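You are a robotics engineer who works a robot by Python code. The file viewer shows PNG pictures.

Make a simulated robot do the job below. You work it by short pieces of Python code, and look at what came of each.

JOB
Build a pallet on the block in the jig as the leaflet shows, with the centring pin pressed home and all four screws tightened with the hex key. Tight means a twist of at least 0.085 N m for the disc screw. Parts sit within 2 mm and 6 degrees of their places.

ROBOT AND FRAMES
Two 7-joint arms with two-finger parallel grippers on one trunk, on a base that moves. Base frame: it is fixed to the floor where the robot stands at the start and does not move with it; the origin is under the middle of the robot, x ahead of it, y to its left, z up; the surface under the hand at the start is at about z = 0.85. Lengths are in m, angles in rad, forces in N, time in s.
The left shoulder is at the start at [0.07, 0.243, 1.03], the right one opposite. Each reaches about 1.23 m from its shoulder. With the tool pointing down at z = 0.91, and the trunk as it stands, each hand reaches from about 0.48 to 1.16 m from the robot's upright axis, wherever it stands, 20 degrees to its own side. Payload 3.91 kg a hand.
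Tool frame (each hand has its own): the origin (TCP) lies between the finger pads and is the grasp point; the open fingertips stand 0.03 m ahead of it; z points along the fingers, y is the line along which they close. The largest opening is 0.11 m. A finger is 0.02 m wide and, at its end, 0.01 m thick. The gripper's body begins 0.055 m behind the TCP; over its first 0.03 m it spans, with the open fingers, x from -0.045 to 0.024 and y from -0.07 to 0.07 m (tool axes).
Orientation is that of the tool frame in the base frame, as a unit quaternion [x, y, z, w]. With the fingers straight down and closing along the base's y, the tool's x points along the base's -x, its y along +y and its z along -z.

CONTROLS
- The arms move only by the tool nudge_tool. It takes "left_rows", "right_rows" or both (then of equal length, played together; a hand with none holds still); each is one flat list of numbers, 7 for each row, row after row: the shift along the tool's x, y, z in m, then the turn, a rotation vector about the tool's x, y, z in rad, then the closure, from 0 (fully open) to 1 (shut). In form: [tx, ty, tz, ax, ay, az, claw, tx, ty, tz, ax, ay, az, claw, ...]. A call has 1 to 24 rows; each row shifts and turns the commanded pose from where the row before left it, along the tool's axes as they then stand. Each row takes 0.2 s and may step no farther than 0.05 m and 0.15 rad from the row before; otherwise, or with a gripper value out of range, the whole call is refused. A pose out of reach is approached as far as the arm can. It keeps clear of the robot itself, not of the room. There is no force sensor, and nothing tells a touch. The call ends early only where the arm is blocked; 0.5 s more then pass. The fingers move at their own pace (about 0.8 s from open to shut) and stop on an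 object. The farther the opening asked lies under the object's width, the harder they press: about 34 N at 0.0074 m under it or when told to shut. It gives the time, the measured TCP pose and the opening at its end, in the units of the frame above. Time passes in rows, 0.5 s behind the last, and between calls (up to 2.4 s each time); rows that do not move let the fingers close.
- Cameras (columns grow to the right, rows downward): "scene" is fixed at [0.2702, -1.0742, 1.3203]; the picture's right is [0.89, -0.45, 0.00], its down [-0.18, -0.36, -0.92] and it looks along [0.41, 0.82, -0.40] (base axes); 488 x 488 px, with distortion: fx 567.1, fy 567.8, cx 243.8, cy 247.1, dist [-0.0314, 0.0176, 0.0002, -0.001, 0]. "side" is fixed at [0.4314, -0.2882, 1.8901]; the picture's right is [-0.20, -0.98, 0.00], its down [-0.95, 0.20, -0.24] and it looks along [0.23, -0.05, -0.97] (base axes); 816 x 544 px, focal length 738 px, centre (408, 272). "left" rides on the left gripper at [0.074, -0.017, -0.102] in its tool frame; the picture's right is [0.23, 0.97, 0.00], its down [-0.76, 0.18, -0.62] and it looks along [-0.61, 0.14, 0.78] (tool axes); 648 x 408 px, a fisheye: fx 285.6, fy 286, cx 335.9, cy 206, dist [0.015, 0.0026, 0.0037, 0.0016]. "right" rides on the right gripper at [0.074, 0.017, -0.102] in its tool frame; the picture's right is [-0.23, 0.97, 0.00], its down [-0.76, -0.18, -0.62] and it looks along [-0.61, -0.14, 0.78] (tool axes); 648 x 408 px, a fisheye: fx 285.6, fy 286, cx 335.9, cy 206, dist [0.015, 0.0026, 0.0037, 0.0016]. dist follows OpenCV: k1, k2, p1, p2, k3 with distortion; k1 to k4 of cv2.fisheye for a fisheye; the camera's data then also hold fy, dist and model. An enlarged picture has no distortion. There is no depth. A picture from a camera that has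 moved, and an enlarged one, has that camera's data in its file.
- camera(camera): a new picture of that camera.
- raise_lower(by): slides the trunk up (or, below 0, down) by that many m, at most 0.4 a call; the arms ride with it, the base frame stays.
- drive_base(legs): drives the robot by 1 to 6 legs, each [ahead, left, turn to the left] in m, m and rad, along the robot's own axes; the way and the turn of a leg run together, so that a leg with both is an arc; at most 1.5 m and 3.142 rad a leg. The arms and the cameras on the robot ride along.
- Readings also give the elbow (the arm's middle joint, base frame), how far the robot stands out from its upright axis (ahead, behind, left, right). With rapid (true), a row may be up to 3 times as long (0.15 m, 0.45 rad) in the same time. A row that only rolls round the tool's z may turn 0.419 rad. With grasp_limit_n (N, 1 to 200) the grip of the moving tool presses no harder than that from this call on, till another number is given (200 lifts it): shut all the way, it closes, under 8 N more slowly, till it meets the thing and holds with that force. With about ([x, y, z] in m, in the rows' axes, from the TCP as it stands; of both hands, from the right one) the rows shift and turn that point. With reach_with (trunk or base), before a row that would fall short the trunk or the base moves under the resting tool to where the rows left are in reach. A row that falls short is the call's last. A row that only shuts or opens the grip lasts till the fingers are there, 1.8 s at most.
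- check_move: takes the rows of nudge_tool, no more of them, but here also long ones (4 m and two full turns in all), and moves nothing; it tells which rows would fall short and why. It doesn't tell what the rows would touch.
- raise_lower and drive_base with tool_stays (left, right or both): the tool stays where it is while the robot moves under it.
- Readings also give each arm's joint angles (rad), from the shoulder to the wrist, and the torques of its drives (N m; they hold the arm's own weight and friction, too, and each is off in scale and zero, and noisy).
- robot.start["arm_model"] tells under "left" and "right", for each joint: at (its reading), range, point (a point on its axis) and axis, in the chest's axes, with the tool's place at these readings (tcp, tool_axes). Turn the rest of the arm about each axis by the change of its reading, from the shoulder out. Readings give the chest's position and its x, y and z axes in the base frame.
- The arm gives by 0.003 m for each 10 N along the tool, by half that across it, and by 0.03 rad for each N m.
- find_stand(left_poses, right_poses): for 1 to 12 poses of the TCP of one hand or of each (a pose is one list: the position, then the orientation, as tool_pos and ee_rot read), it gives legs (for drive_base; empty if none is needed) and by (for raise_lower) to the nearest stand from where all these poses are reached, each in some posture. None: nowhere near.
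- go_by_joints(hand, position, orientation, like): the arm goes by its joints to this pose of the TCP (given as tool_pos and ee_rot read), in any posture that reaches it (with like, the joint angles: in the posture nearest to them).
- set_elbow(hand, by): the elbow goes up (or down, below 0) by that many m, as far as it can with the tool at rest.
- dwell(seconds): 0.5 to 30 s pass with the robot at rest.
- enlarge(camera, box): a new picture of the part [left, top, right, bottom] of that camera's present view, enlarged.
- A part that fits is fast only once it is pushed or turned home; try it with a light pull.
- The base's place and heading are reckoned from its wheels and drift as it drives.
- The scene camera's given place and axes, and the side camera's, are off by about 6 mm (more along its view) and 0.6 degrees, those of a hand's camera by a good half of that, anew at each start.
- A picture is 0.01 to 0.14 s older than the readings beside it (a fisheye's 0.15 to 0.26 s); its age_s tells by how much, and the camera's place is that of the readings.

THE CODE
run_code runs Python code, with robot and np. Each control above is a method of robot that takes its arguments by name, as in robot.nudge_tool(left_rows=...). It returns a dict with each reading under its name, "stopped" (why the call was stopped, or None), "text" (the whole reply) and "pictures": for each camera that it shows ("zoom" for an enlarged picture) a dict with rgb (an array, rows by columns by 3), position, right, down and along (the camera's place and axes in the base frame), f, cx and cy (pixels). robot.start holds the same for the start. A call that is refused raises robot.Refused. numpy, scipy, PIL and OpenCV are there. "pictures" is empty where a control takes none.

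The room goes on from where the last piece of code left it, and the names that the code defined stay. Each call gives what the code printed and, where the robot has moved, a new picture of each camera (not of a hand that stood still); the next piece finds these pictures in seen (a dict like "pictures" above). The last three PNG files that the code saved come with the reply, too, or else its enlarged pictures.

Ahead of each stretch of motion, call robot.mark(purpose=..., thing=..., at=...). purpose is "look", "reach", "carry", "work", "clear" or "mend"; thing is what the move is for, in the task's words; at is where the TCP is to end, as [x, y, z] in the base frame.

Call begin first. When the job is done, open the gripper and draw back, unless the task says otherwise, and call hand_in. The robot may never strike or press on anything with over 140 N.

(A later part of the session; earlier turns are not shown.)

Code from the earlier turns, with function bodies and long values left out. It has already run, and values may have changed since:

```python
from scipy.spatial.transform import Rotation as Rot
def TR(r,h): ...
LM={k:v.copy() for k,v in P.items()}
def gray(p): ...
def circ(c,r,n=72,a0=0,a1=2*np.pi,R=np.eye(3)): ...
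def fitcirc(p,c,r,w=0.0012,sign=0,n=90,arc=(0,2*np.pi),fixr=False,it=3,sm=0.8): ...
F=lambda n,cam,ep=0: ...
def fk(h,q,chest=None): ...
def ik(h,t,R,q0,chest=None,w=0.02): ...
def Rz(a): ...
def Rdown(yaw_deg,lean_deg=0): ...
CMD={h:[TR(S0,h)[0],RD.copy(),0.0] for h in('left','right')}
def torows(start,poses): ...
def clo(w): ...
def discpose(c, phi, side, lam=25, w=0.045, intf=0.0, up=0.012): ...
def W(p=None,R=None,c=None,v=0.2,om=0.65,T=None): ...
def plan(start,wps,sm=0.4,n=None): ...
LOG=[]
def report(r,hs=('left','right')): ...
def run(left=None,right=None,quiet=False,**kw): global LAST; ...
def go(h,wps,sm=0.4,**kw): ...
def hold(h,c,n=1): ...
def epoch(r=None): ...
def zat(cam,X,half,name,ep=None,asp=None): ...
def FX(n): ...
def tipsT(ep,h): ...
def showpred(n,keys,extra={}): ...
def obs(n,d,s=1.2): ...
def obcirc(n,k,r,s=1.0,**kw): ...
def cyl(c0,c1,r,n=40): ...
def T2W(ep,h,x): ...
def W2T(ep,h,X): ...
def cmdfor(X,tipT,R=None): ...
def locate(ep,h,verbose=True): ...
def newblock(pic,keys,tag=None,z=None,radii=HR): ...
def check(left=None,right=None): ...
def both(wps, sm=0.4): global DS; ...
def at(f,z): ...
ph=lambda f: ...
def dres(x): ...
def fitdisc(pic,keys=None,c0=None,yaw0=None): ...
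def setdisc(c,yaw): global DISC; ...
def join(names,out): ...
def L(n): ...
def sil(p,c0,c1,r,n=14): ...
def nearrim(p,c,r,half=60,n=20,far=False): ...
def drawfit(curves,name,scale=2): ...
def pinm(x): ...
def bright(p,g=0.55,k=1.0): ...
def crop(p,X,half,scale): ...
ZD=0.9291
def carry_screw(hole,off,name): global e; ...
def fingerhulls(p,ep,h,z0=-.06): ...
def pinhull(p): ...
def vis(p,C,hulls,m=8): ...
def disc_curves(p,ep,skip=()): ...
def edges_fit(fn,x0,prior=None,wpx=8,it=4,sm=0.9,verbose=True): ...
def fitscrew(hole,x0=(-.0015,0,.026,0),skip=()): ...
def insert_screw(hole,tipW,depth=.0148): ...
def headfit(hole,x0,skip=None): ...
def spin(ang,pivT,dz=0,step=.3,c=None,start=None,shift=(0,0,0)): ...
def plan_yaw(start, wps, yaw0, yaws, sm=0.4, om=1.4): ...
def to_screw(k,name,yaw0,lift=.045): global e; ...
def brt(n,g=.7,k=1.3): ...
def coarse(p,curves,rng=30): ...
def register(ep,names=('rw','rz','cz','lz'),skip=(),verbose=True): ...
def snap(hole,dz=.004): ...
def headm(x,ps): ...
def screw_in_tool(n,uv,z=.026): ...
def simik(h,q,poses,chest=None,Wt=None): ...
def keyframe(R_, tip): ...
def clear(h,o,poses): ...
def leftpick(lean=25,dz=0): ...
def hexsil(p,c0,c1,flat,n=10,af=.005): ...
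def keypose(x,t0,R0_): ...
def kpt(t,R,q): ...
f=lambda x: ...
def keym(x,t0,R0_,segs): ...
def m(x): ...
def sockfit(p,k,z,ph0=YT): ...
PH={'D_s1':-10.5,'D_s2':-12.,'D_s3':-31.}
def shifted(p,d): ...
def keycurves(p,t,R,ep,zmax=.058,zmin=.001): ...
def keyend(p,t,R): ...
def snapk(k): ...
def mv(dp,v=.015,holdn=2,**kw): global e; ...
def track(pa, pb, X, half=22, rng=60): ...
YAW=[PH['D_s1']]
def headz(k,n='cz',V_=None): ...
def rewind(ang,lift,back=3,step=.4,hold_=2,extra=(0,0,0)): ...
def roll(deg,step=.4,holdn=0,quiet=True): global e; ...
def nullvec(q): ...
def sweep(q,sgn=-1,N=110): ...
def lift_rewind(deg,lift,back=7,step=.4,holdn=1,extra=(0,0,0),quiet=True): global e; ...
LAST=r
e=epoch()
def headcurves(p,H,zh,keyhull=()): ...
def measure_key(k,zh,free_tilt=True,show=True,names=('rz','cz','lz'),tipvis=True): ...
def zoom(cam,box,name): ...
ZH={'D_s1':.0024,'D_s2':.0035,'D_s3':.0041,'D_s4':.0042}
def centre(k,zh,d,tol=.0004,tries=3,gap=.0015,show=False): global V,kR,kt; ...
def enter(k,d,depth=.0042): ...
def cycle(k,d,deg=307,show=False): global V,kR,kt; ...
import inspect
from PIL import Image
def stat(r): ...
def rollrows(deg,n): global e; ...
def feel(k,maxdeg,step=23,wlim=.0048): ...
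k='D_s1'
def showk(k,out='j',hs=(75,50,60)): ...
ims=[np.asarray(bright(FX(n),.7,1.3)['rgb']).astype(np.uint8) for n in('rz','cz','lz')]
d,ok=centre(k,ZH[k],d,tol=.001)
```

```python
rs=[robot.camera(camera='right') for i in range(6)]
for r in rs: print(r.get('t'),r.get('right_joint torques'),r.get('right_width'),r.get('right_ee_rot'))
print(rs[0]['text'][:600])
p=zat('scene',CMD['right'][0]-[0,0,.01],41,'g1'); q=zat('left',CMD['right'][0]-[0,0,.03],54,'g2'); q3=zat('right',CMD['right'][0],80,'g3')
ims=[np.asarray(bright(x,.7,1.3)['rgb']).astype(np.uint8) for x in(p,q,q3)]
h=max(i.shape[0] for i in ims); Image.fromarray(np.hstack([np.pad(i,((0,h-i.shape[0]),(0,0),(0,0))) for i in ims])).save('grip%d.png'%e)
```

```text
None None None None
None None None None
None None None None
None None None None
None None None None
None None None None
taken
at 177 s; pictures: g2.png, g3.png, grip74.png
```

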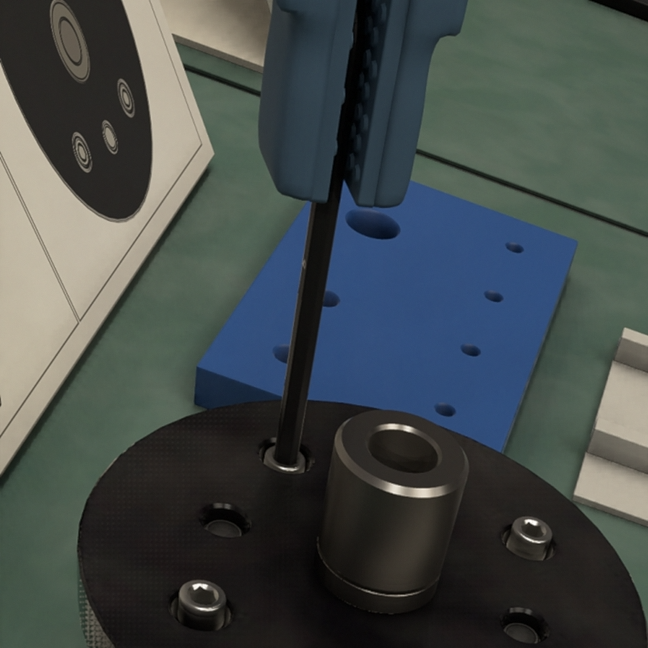

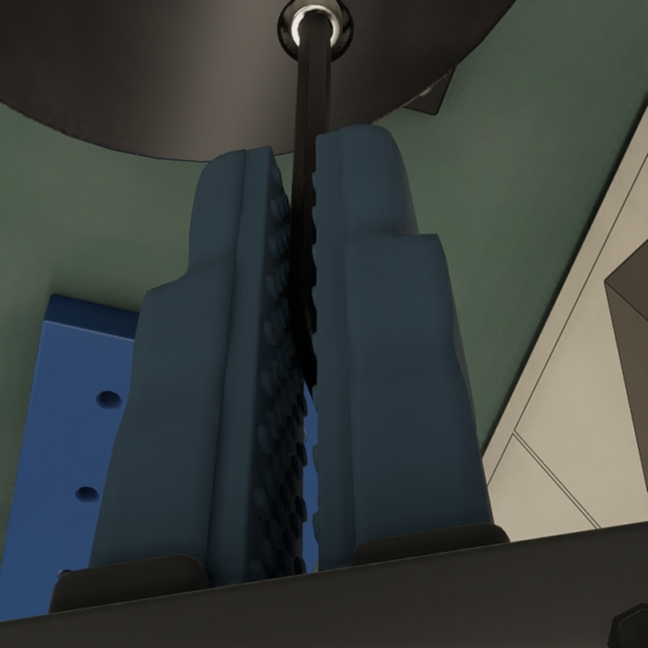

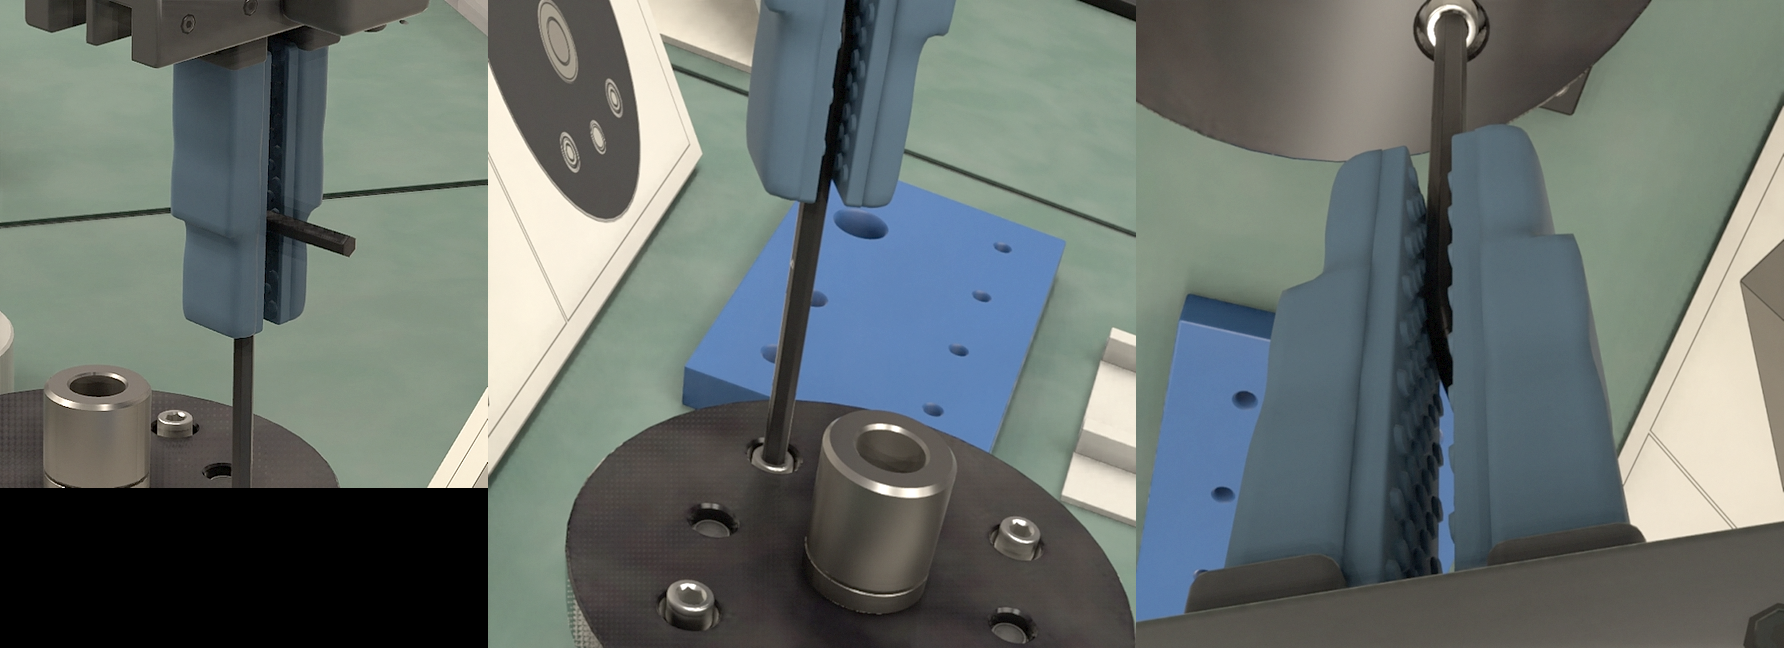

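```python
r=robot.dwell(seconds=.5); stat(r)
DONE={'D_s1':dict(total=1564,headz=-1.05,headz0=3.15)}
off=CMD['right'][0]-LM['D_s1']-[0,0,ZH['D_s1']+.0926]; print('cmd offset in socket',off*1000)
print({kk:LM[kk] for kk in('D_s1','D_s2','D_s3','D_s4','D_c')})
for kk in ('D_s2','D_s3','D_s4'): print(kk,headz(kk,V_={'cz':zat('scene',LM[kk]*.6+LM['D_c']*.4+[0,0,.012],41,'cz')}))
# sockets seen by the right camera from here
cs=[]
for kk in ('D_s2','D_s3','D_s4'):
    p=zat('right',LM[kk],34,'sk'+kk); p=FX('sk'+kk)
    for ph0 in (-50,-30,-10):
        x,C=sockfit(p,kk,ZH[kk],ph0)
    cs.append(np.asarray(bright(crop(p,LM[kk]+[0,0,.003],80,3),.8,1.1)['rgb']).astype(np.uint8))
Image.fromarray(np.hstack(cs)).save('socks.png')
```

```text
yaw -74 q7 -1.08 w 0.0046 tq7 -0.15 rot [2.8 0.4 6.1] pos [-1.  -1.4 -0. ]
cmd offset in socket [-0.0815  0.1069 -3.7926]
{'D_s1': array([ 0.6701, -0.3789,  0.9291]), 'D_s2': array([ 0.6829, -0.3182,  0.9291]), 'D_s3': array([ 0.6224, -0.3056,  0.9291]), 'D_s4': array([ 0.6096, -0.3663,  0.9291]), 'D_c': array([ 0.6462, -0.3423,  0.9291])}
D_s2 (np.float64(5.55), 81)
D_s3 (np.float64(5.55), 69)
D_s4 (np.float64(5.55), 35)
D_s2 [ 0.01 -0.4 ] phase -44.8 r 0.00306
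D_s2 [ 0.18 -0.36] phase -27.0 r 0.00288
D_s2 [ 0.3  -0.17] phase -9.5 r 0.00272
D_s3 [-0.23 -0.67] phase -46.7 r 0.00294
D_s3 [-0.26 -0.63] phase -31.8 r 0.00293
D_s3 [-0.39 -0.53] phase -13.3 r 0.00305
D_s4 [0.18 0.26] phase -50.7 r 0.00317
D_s4 [0.19 0.26] phase -30.3 r 0.00322
D_s4 [0.15 0.33] phase -12.6 r 0.00316
at 178 s; pictures: scene, side, skD_s3.png, skD_s4.png, socks.png
```

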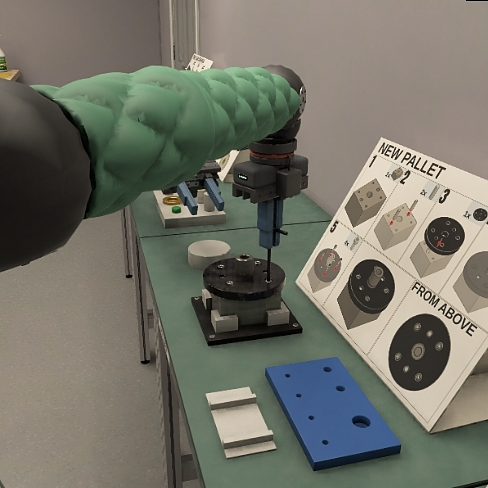

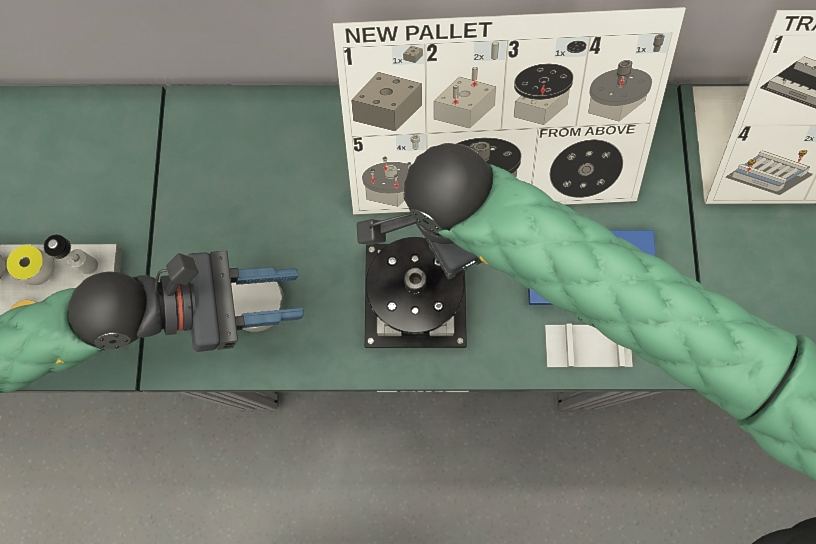

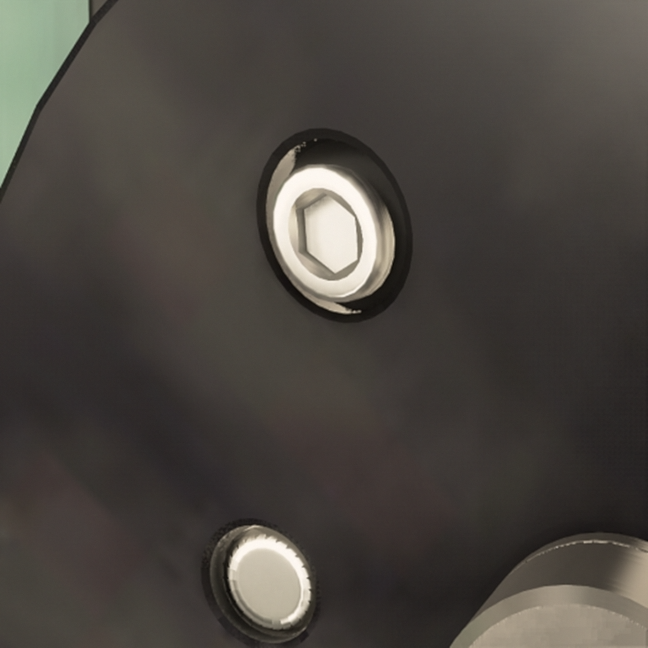

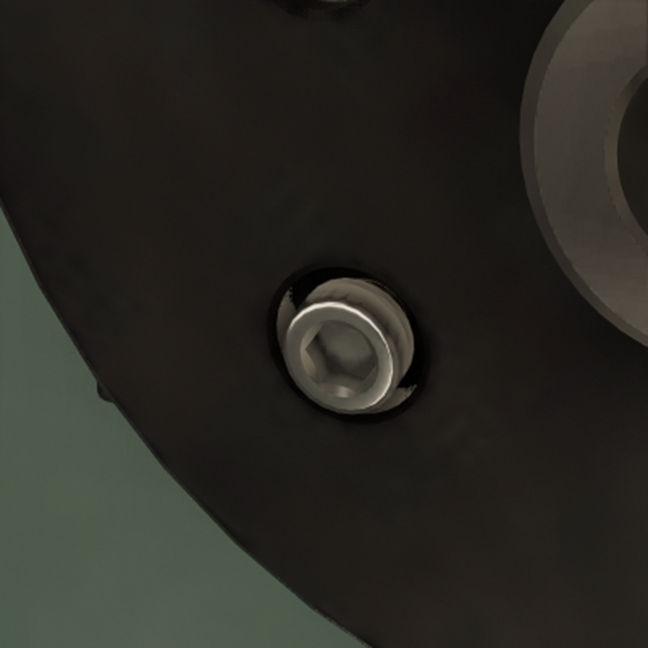

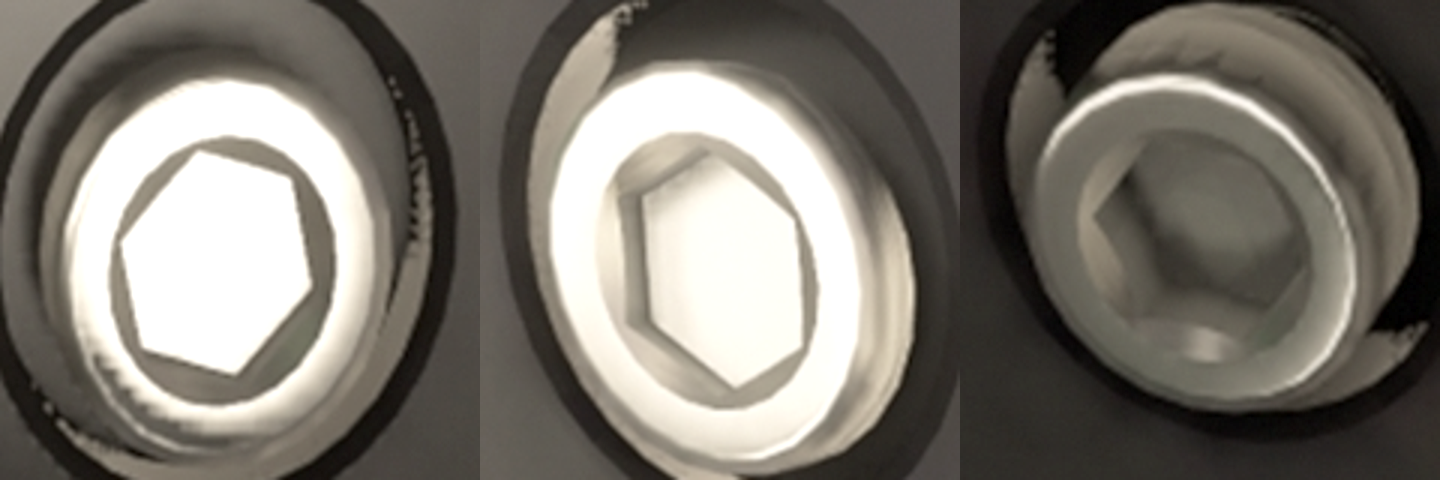

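```python
def onz(p,uv,z):
    uv=np.atleast_2d(uv).astype(float); v=p['along']+((uv[:,:1]-p['cx'])/p['f'])*p['right']+((uv[:,1:]-p['cy'])/p['f'])*p['down']
    return p['position']+v*((z-p['position'][2])/v[:,2])[:,None]
VX={'D_s2':[(197,151),(293,178),(312,286),(233,374),(141,346),(120,241)],
    'D_s3':[(708-480,150),(796-480,218),(803-480,347),(736-480,388),(630-480,325),(621-480,196)],
    'D_s4':[(1147-960,141),(1094-960,217),(1138-960,320),(1242-960,346),(1310-960,272)]}
for kk,uv in VX.items():
    q=crop(FX('sk'+kk),LM[kk]+[0,0,.003],80,3); X=onz(q,uv,ZD+ZH[kk]-.0005)[:,:2]
    ed=np.diff(X,axis=0); a=np.degrees(np.arctan2(ed[:,1],ed[:,0])); m=np.degrees(np.angle(np.mean(np.exp(6j*np.radians(a))))/6)
    print(kk,'edge dirs mod 60',((a+30)%60-30).round(1),'mean',m.round(1),'len',(np.linalg.norm(ed,axis=1)*1000).round(2))
for kk in ('D_s2','D_s3','D_s4'):
    zat('scene',LM[kk]*.6+LM['D_c']*.4+[0,0,.012],41,'cz'); print(kk,headz(kk,V_={'cz':FX('cz')}))
```

```text
D_s2 edge dirs mod 60 [-10.2 -11.5 -11.9 -11.5 -11. ] mean -11.2 len [2.83 2.68 3.02 2.78 2.64]
D_s3 edge dirs mod 60 [ 28.6  26.9  27.1 -24.7  26.7] mean 28.8 len [2.78 3.04 2.38 3.24 3.03]
D_s4 edge dirs mod 60 [ -9.7 -14.6 -11.9 -15.3] mean -12.9 len [2.84 2.96 2.91 3.13]
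D_s2 (np.float64(3.0), 162)
D_s3 (np.float64(3.35), 149)
D_s4 (np.float64(3.4), 167)
at 178 s; pictures: 387_zoom.png, 388_zoom.png, 389_zoom.png
```

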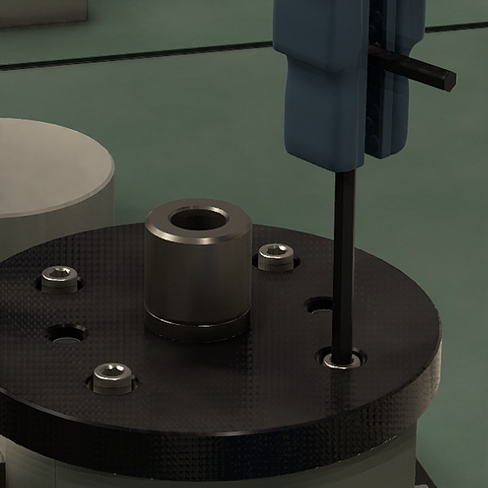

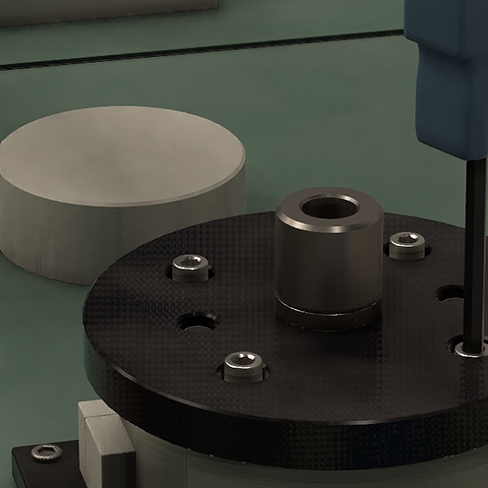

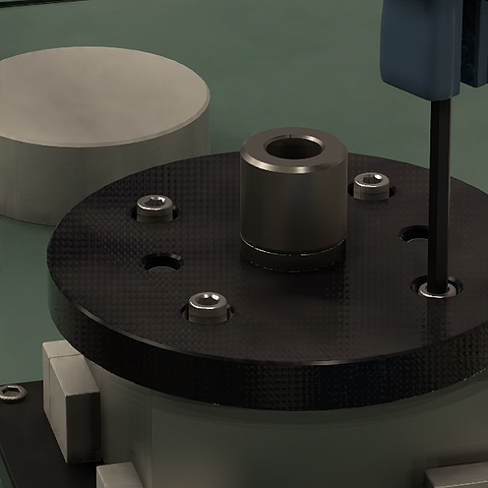

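```python
PH.update(D_s2=-11.5,D_s3=-32.,D_s4=-13.)
def transfer(k2,yaw2,over=True,back=10,gap=.0025,offxy=(0,0),holdn=3,via=None):
    global e
    p,R,c=CMD['right']; y0=YAW[0]; tgt=LM[k2]+[offxy[0],offxy[1],ZH[k2]+.0926+gap+.0003]
    robot.mark(purpose='carry',thing='hex key to the '+NAME[k2]+' screw',at=[float(x) for x in tgt])
    A=[(p+[0,0,.0003],Rdown(y0+back),c),(p+[0,0,.003],Rdown(y0+back),c)]
    zt=.957+.0926+.009 if over else ZD+.0926+.016
    dl=(tgt-p)*[1,1,0]; p1=np.r_[p[:2],p[2]+.010]
    wps=[W(p1,v=.04),W(np.r_[(p+dl*.15)[:2],zt],v=.09),W(np.r_[(p+dl*.85)[:2],zt],v=.09),W(tgt+[0,0,.008],v=.07),W(tgt,v=.025)]
    dy=yaw2-(y0+back)
    B=plan_yaw(A[-1],wps,y0+back,[y0+back,y0+back+dy*.25,y0+back+dy*.85,yaw2,yaw2],sm=.4,om=1.6)
    rows=A+B+[B[-1]]*holdn
    tips=np.array([a[0]-[0,0,.0926] for a in rows]); rr=np.hypot(*(tips[:,:2]-LM['D_c'][:2]).T)
    print('rows',len(rows),'min tip height near pin',tips[rr<.022,2].min() if (rr<.022).any() else None)
    r=run(right=rows); YAW[0]=yaw2; e=epoch(); return r
NAME={'D_s1':'far right','D_s2':'far left','D_s3':'near left','D_s4':'near right'}
k='D_s3'
transfer(k,-32.)
snapk(k); d,kt,kR,V=measure_key(k,ZH[k],show=True)
```

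```text
rows 17 min tip height near pin 0.9659999999999995
right t=181.2 [ 0.6213 -0.307   1.0302] err mm [-1.1 -1.4  1.6] rot mrad [ 0.   0.  -0.8] w 0.0045 
   q [-0.733, 2.117, 0.983, 2.11, -1.154, 1.504, -1.637] tq [41.02, 28.6, 22.24, -6.13, 0.1, 0.74, -0.39] elb [0.2921, -0.6896, 1.2419]
  tip - socket mm [-1.36 -1.14  3.45] tilt [ 0.9 -2.2] views differ 0.59 head lat [0.15, 0.0, -0.02] headz 3.3
at 181 s; pictures: scene, right, side, ok75.png
```

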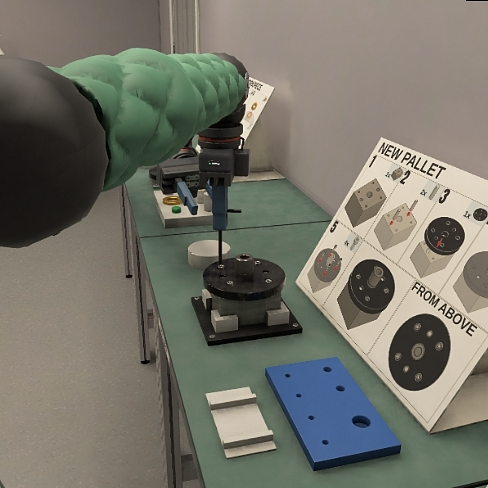

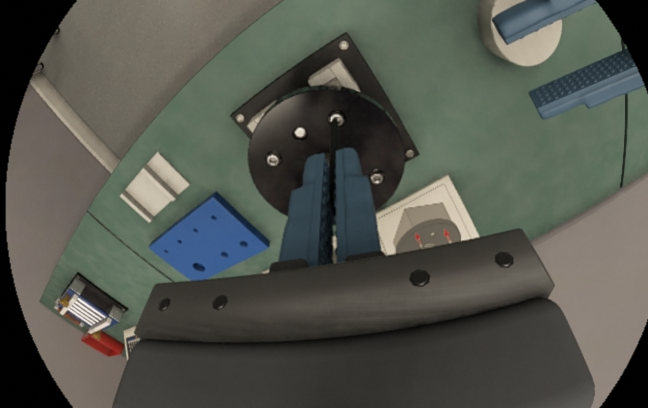

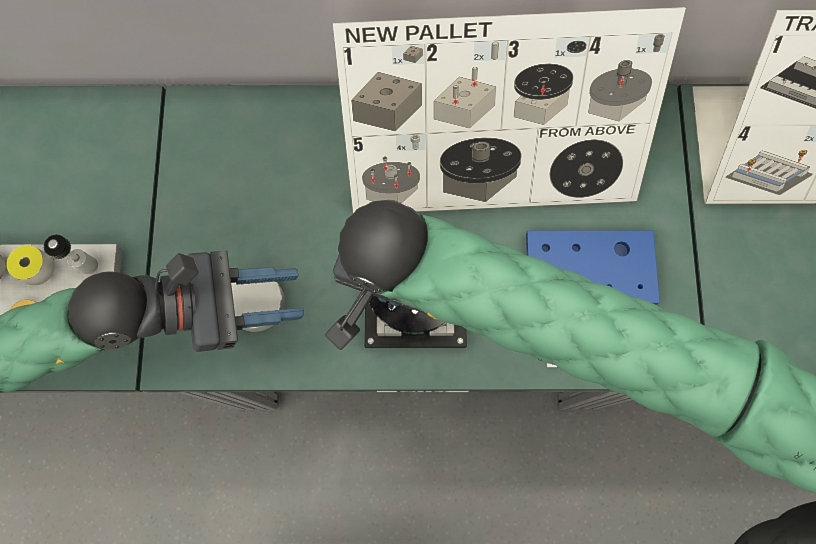

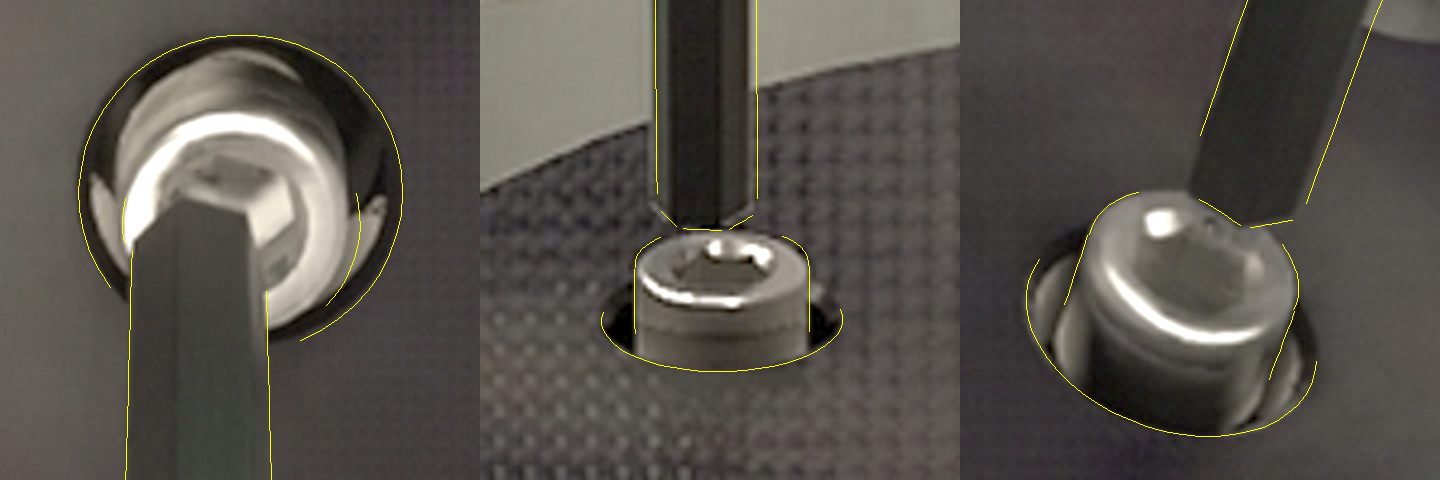

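```python
robot.mark(purpose='work',thing='near left screw (run down and tighten with the hex key)',at=[float(x) for x in LM[k]+[0,0,ZH[k]+.0926-.004]])
TOT={k:0}
d,ok=cycle(k,d,deg=249,show=False); TOT[k]+=242*ok; print(ok,YAW,LAST['right_joint angles'][6])
if ok:
    d,ok=cycle(k,d,deg=307,show=True); TOT[k]+=300*ok; print(ok,YAW,TOT)
```

```text
tip - socket mm [-0.31 -0.08  1.31] tilt [ 2.2 -2.3] views differ 0.39 head lat [0.08, 0.0, 0.0] headz 3.3
  entered mm 3.77 match 0.99 tq [0.37, 0.34, -0.33]
  rolled: tq [-0.38, 1.22, -0.4] rot err [ 7.4  3.5 -7.8] elbow [0.2452, -0.598, 1.3969] w 0.0045
  tip - socket mm [-0.01  1.41  1.44] tilt [12.9  0.3] views differ 0.27 head lat [-0.12, -0.01, -0.01] headz 2.7
True [26.0] -2.621
  tip - socket mm [-0.74 -0.4   1.05] tilt [5.6 2.5] views differ 0.3 head lat [-0.31, 0.0, -0.02] headz 2.7
  entered mm 2.81 match 0.95 tq [-0.84, 0.66, -0.49]
  rolled: tq [-0.01, 0.48, -0.35] rot err [ 2.1  6.9 -0.6] elbow [0.2487, -0.6007, 1.3896] w 0.0045
  tip - socket mm [ 0.95 -0.19  2.92] tilt [11.  -3.1] views differ 0.41 head lat [-0.32, -0.01, 0.0] headz 1.8
True [26.0] {'D_s3': 542}
at 200 s; pictures: scene, right, side, ok83.png
```

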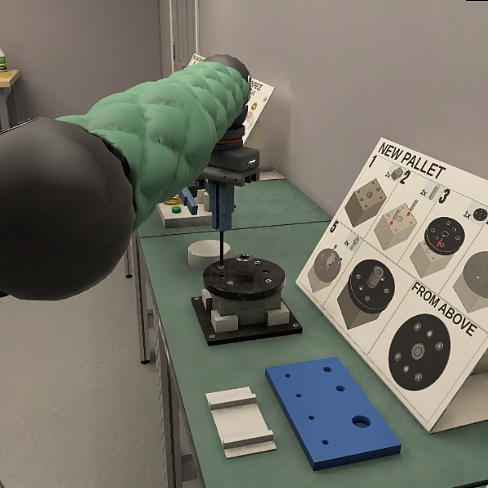

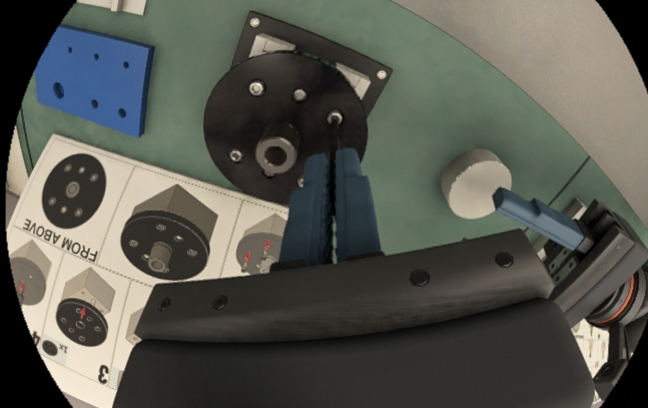

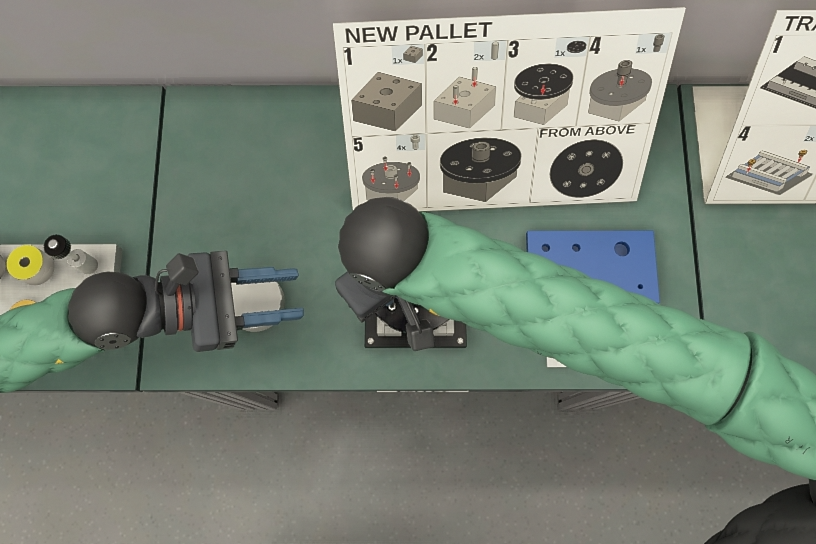

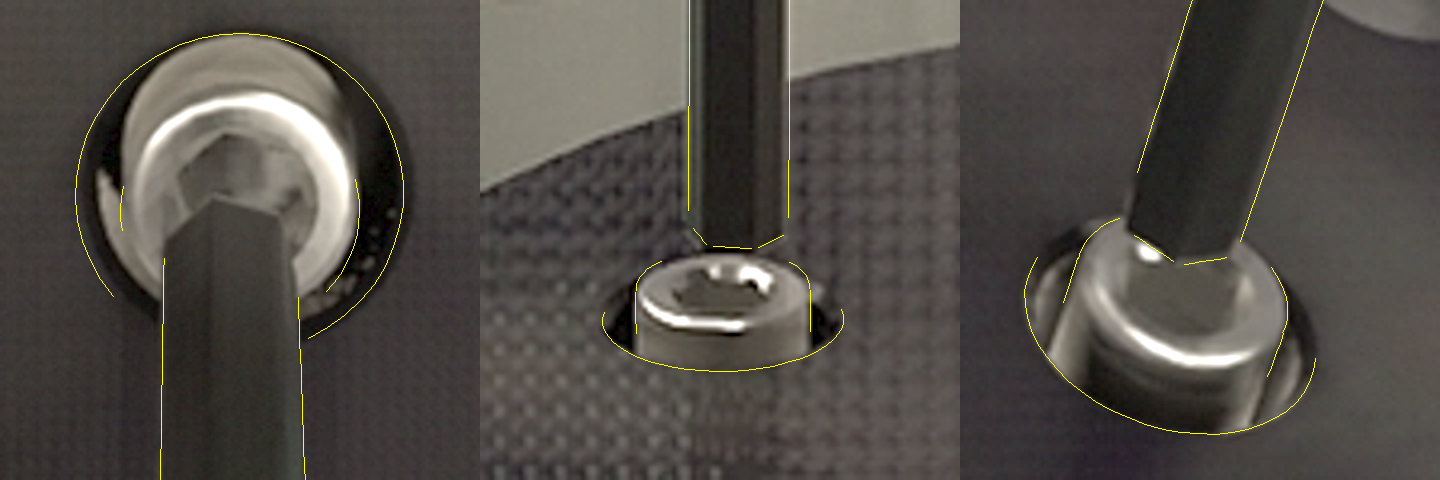

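```python
for i in range(2):
    d,ok=cycle(k,d,deg=307,show=(i==1)); TOT[k]+=300*ok; print(ok,YAW,TOT)
    if not ok: break
```

```text
entered mm 4.07 match 0.94 tq [-0.02, 1.0, -0.45]
  rolled: tq [-0.3, 0.78, -0.36] rot err [ 3.6  8.2 -0.6] elbow [0.2538, -0.6032, 1.3865] w 0.0045
  tip - socket mm [0.49 0.17 1.42] tilt [ 6.  -7.1] views differ 0.03 head lat [-0.34, -0.05, 0.03] headz 0.95
True [26.0] {'D_s3': 842}
  entered mm 3.05 match 0.94 tq [-0.53, 0.85, -0.39]
  rolled: tq [0.14, 0.75, -0.49] rot err [-4.4 -1.  -2.1] elbow [0.2461, -0.59, 1.4024] w 0.0045
  tip - socket mm [-0.4   0.55  3.26] tilt [-3.2 -4.2] views differ 0.31 head lat [-0.28, -0.01, -0.0] headz 0.1
True [26.0] {'D_s3': 1142}
at 218 s; pictures: scene, side, ok89.png
```

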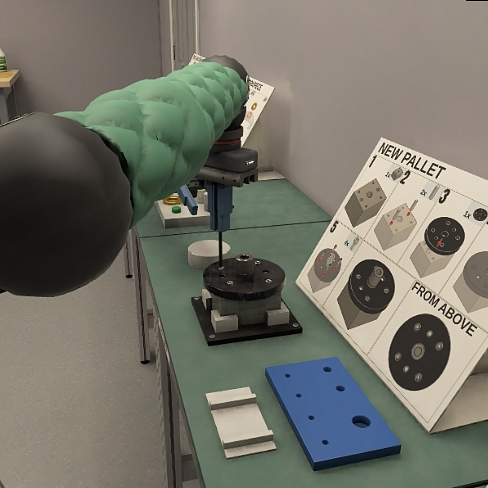

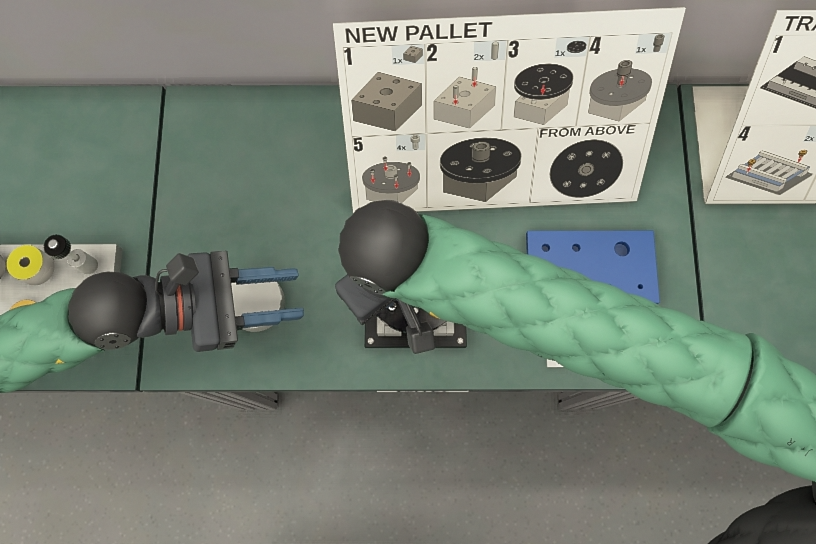

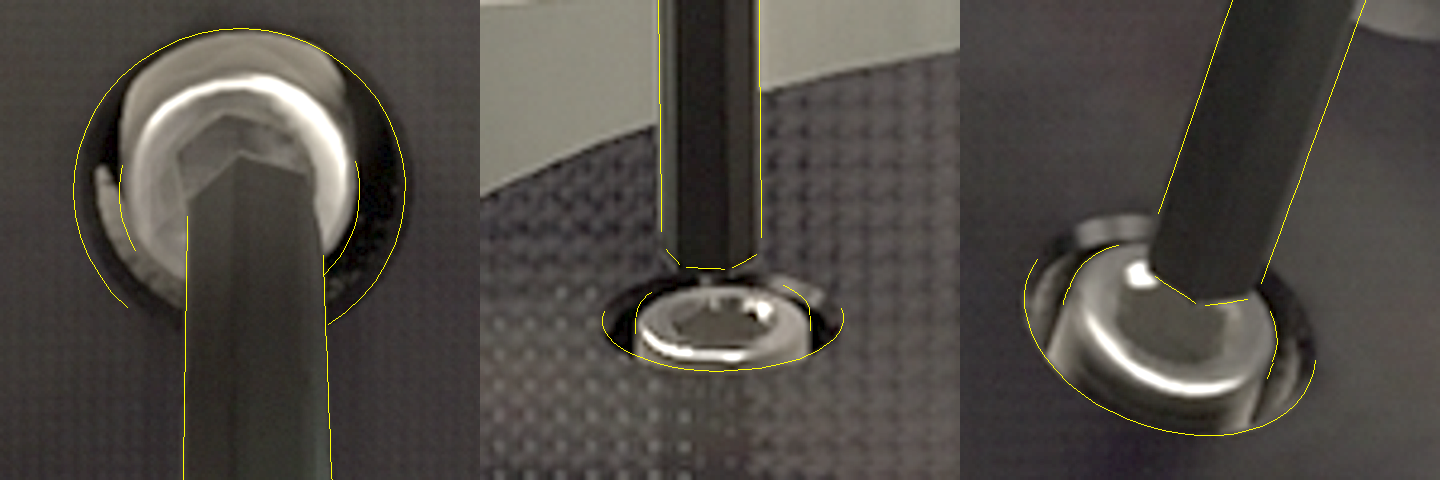

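```python
def twist(r):
    w,tq,er=stat(r); T=.6*(tq+.43)+.4*(er+2.5)/30; print('      twist est %.2f'%T); return T,w
def feel2(k,maxdeg,first=23.8,step=23.8):
    done=0; prev=0
    while done<maxdeg-1:
        s=min(first if done==0 else step,maxdeg-done)
        r=rollrows(s,int(np.ceil(s/23.9))); done+=s; ZH[k]-=.001*s/360; TOT[k]+=s
        T,w=twist(r)
        if w>=.0047 or T>.33 or (T>.26 and prev>.15): return done,True
        prev=T
    return done,False
def stroke(k,d,deg=307):
    global V,kt,kR
    d,ok=centre(k,ZH[k],d,tol=.001)
    if not ok or not enter(k,d): print('NOT IN'); return d,'out'
    r=roll(deg); ZH[k]-=.001*(deg-7)/360; TOT[k]+=deg-7; T,w=twist(r)
    if T>.2 or w>=.0047: snapk(k); showk(k,'j%d'%e); return d,'loaded'
    lift_rewind(307,.0055,holdn=2); snapk(k); d,kt,kR,V=measure_key(k,ZH[k],show=False); return d,'free'
d,st=stroke(k,d); print(st,TOT)
if st=='free':
    d,ok=centre(k,ZH[k],d,tol=.001)
    if ok and enter(k,d):
        TOT[k]-=7; res=feel2(k,307,first=47); print(res,TOT)
        snapk(k); print(headz(k,V_={'cz':FX('cz')})); showk(k,'j%d'%e)
```

```text
entered mm 3.69 match 0.96 tq [-0.38, 0.77, -0.37]
   yaw -281 q7 2.52 w 0.0045 tq7 -0.57 rot [-1.   4.4 -3.4] pos [-0.4  0.3  0.1]
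      twist est -0.10
  tip - socket mm [ 0.07 -0.88  2.26] tilt [ 6.5 -3.6] views differ 0.28 head lat [-0.37, -0.0, -0.0] headz -0.65
free {'D_s3': 1442}
  entered mm 3.43 match 0.98 tq [-0.18, 0.37, -0.29]
   yaw -21 q7 -1.82 w 0.0045 tq7 -0.43 rot [ 0.4  2.  -1.6] pos [-0.6 -0.4  1.5]
      twist est 0.01
   yaw -45 q7 -1.42 w 0.0045 tq7 -0.34 rot [-10.8   0.1   6.8] pos [-0.2 -0.9  0.6]
      twist est 0.18
   yaw -69 q7 -1.02 w 0.0045 tq7 -0.28 rot [-6.1  1.7  6.3] pos [-0.7 -1.1  0.6]
      twist est 0.21
   yaw -92 q7 -0.62 w 0.0046 tq7 -0.08 rot [1.5 4.2 7.9] pos [-2.3 -0.4  0.8]
      twist est 0.35
(118.39999999999999, True) {'D_s3': 1553.3999999999999}
(np.float64(-0.65), 121)
at 230 s; pictures: scene, right, side, j97.png
```

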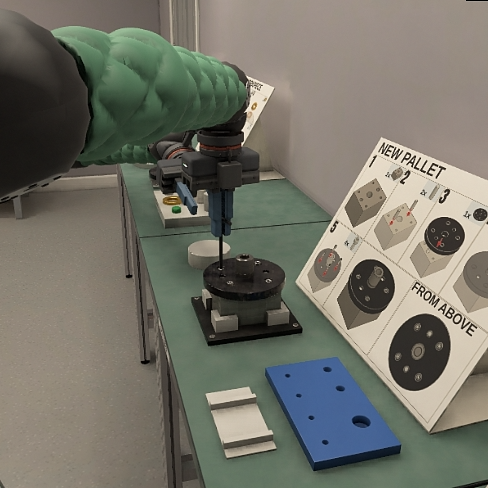

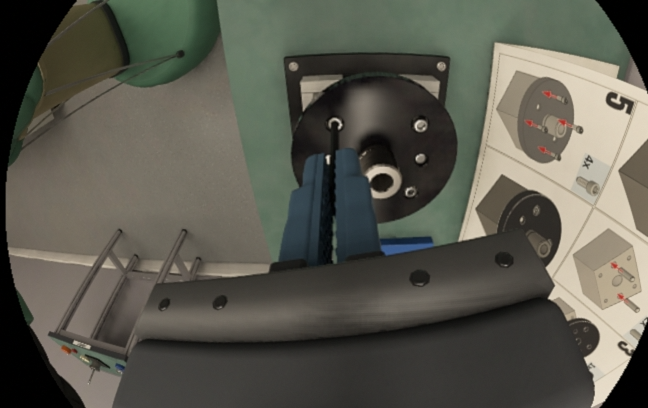

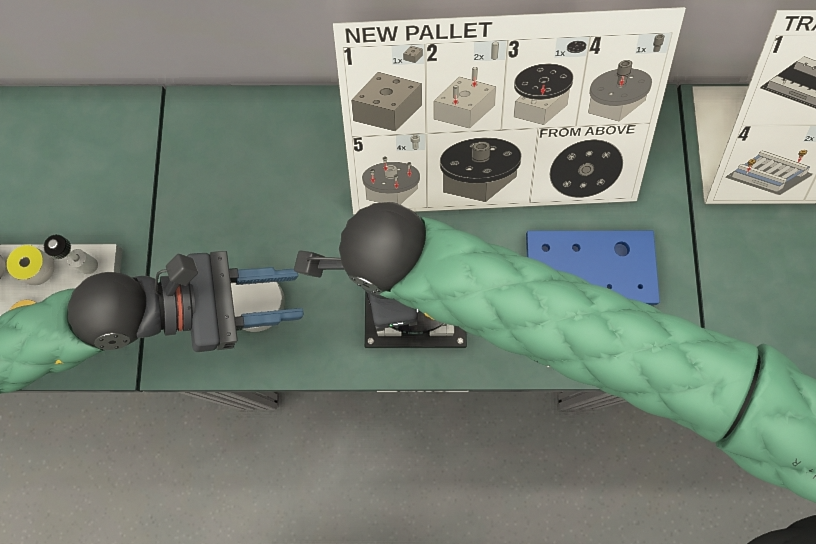

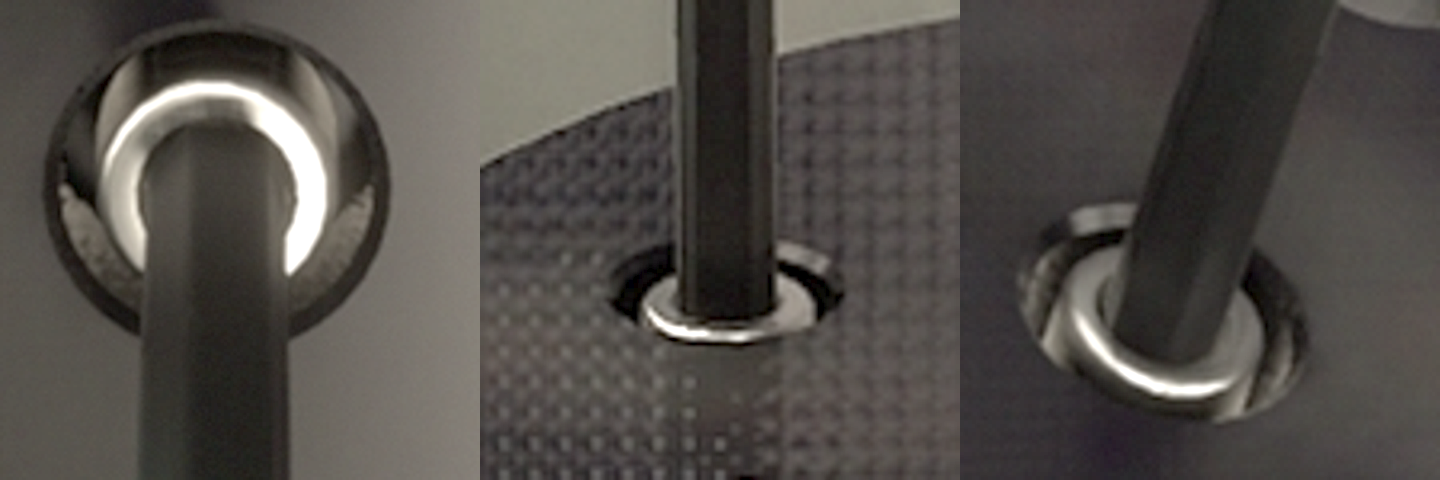

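```python
DONE['D_s3']=dict(total=1553,headz=-.7,headz0=3.3)
k='D_s2'; TOT[k]=0
transfer(k,-11.5,over=False,offxy=(.0003,.0008),gap=.002)
snapk(k); d,kt,kR,V=measure_key(k,ZH[k],show=True)
```

```text
rows 14 min tip height near pin None
Traceback (most recent call last):
  File "code95", line 3, in <module>
    transfer(k,-11.5,over=False,offxy=(.0003,.0008),gap=.002)
    ~~~~~~~~^^^^^^^^^^^^^^^^^^^^^^^^^^^^^^^^^^^^^^^^^^^^^^^^^
  File "code91", line 15, in transfer
    r=run(right=rows); YAW[0]=yaw2; e=epoch(); return r
  File "code14", line 29, in run
    r=robot.nudge_tool(**{h+'_rows':torows(CMD[h],D[h][a:b]) for h in D},**kw); LAST=r
Refused: row 5 steps farther than a row can; nothing moved
at 230 s; pictures: scene, side
```

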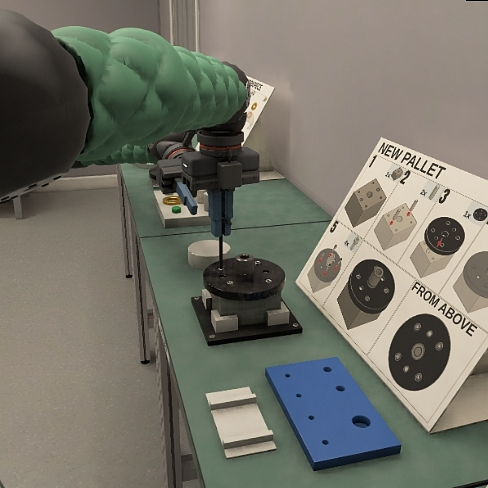

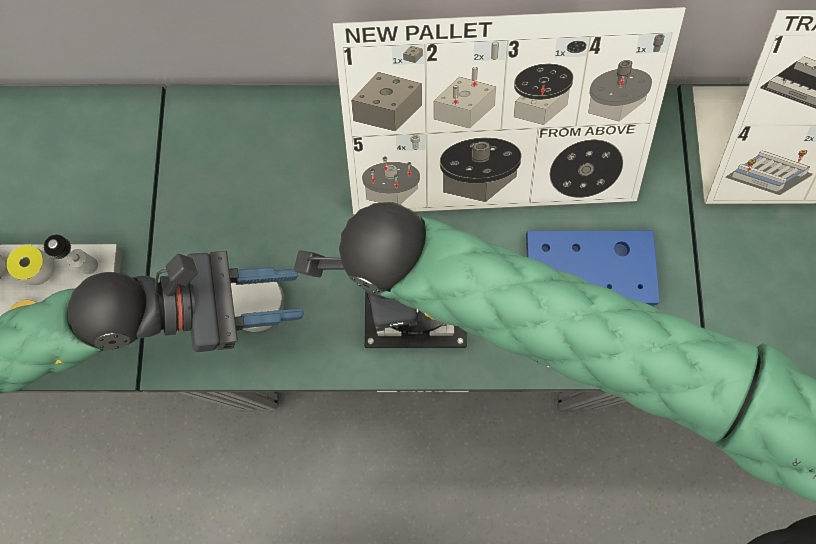

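```python
src=inspect.getsource(transfer).replace('om=1.6','om=.7')
exec(src)
transfer(k,-11.5,over=False,offxy=(.0003,.0008),gap=.002)
snapk(k); d,kt,kR,V=measure_key(k,ZH[k],show=True)
```

```text
rows 19 min tip height near pin None
right t=233.7 [ 0.6828 -0.3198  1.0282] err mm [-0.4 -2.4  0.7] rot mrad [0.2 2.  2.4] w 0.0045 
   q [-0.808, 2.164, 1.012, 1.967, -1.168, 1.513, -2.08] tq [45.34, 25.66, 23.22, -4.56, 0.1, 0.66, -0.39] elb [0.3184, -0.6726, 1.2389]
  tip - socket mm [-1.15 -0.18  2.56] tilt [ 3.4 -6.6] views differ 0.25 head lat [0.1, 0.0, 0.02] headz 3.0
at 234 s; pictures: scene, right, side, ok98.png
```

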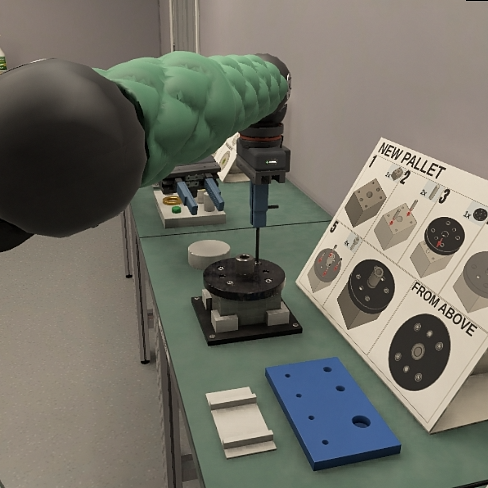

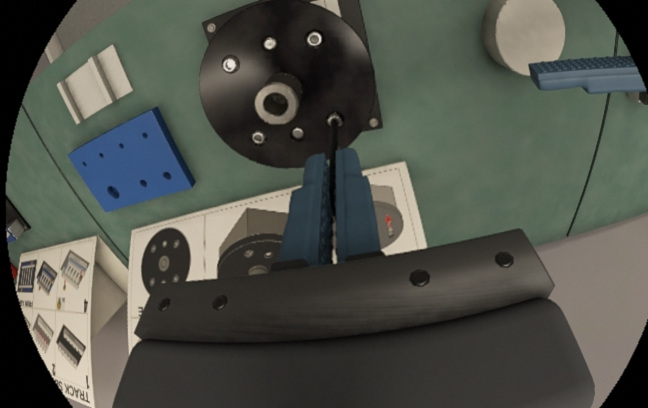

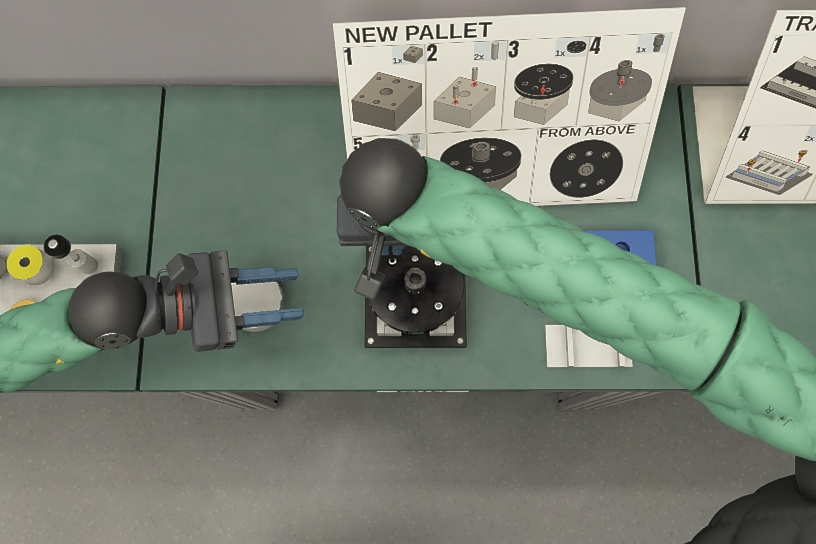

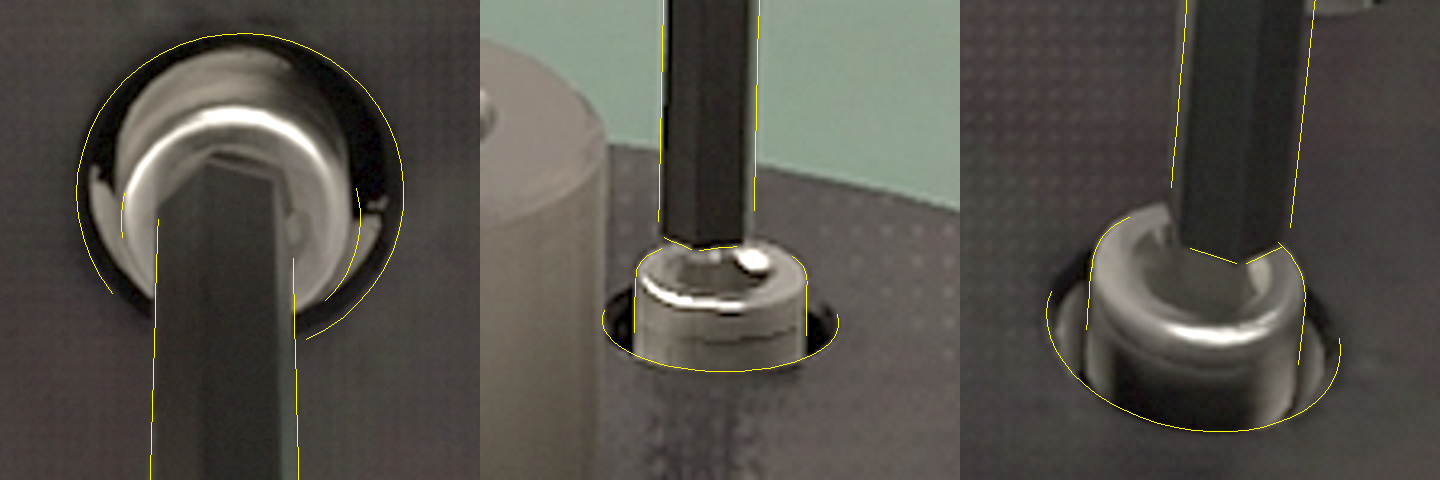

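```python
robot.mark(purpose='work',thing='far left screw (run down and tighten with the hex key)',at=[float(x) for x in LM[k]+[0,0,ZH[k]+.0926-.004]])
ZH[k]=.0037
d=d-[0,0,.0002]
d,st=stroke(k,d,deg=274.5); print(st,TOT,YAW)
if st=='free':
    d,st=stroke(k,d); print(st,TOT,YAW)
showk(k,'j%d'%e)
```

```text
tip - socket mm [0.43 0.58 0.79] tilt [ 3.3 -3.3] views differ 0.26 head lat [-0.01, -0.02, 0.03] headz 3.0
  entered mm 3.33 match 1.0 tq [-0.16, 1.0, -0.44]
   yaw -286 q7 2.46 w 0.0045 tq7 -0.56 rot [ 2.4 -3.2 -0.1] pos [-1.1 -1.7  0. ]
      twist est -0.05
  tip - socket mm [ 0.26 -0.78  3.62] tilt [ 3.5 -4.1] views differ 0.15 head lat [-0.15, 0.0, 0.0] headz 2.35
free {'D_s3': 1553.3999999999999, 'D_s2': 267.5} [21.0]
  entered mm 3.23 match 0.93 tq [0.46, 0.22, -0.37]
   yaw -286 q7 2.51 w 0.0045 tq7 -0.45 rot [ 4.  -2.  -4.5] pos [-2.1 -1.3  0.7]
      twist est -0.04
  tip - socket mm [-0.5  -0.86  1.36] tilt [3.9 0.2] views differ 0.25 head lat [-0.14, 0.0, -0.0] headz 1.45
free {'D_s3': 1553.3999999999999, 'D_s2': 567.5} [21.0]
at 252 s; pictures: scene, right, side, j105.png
```

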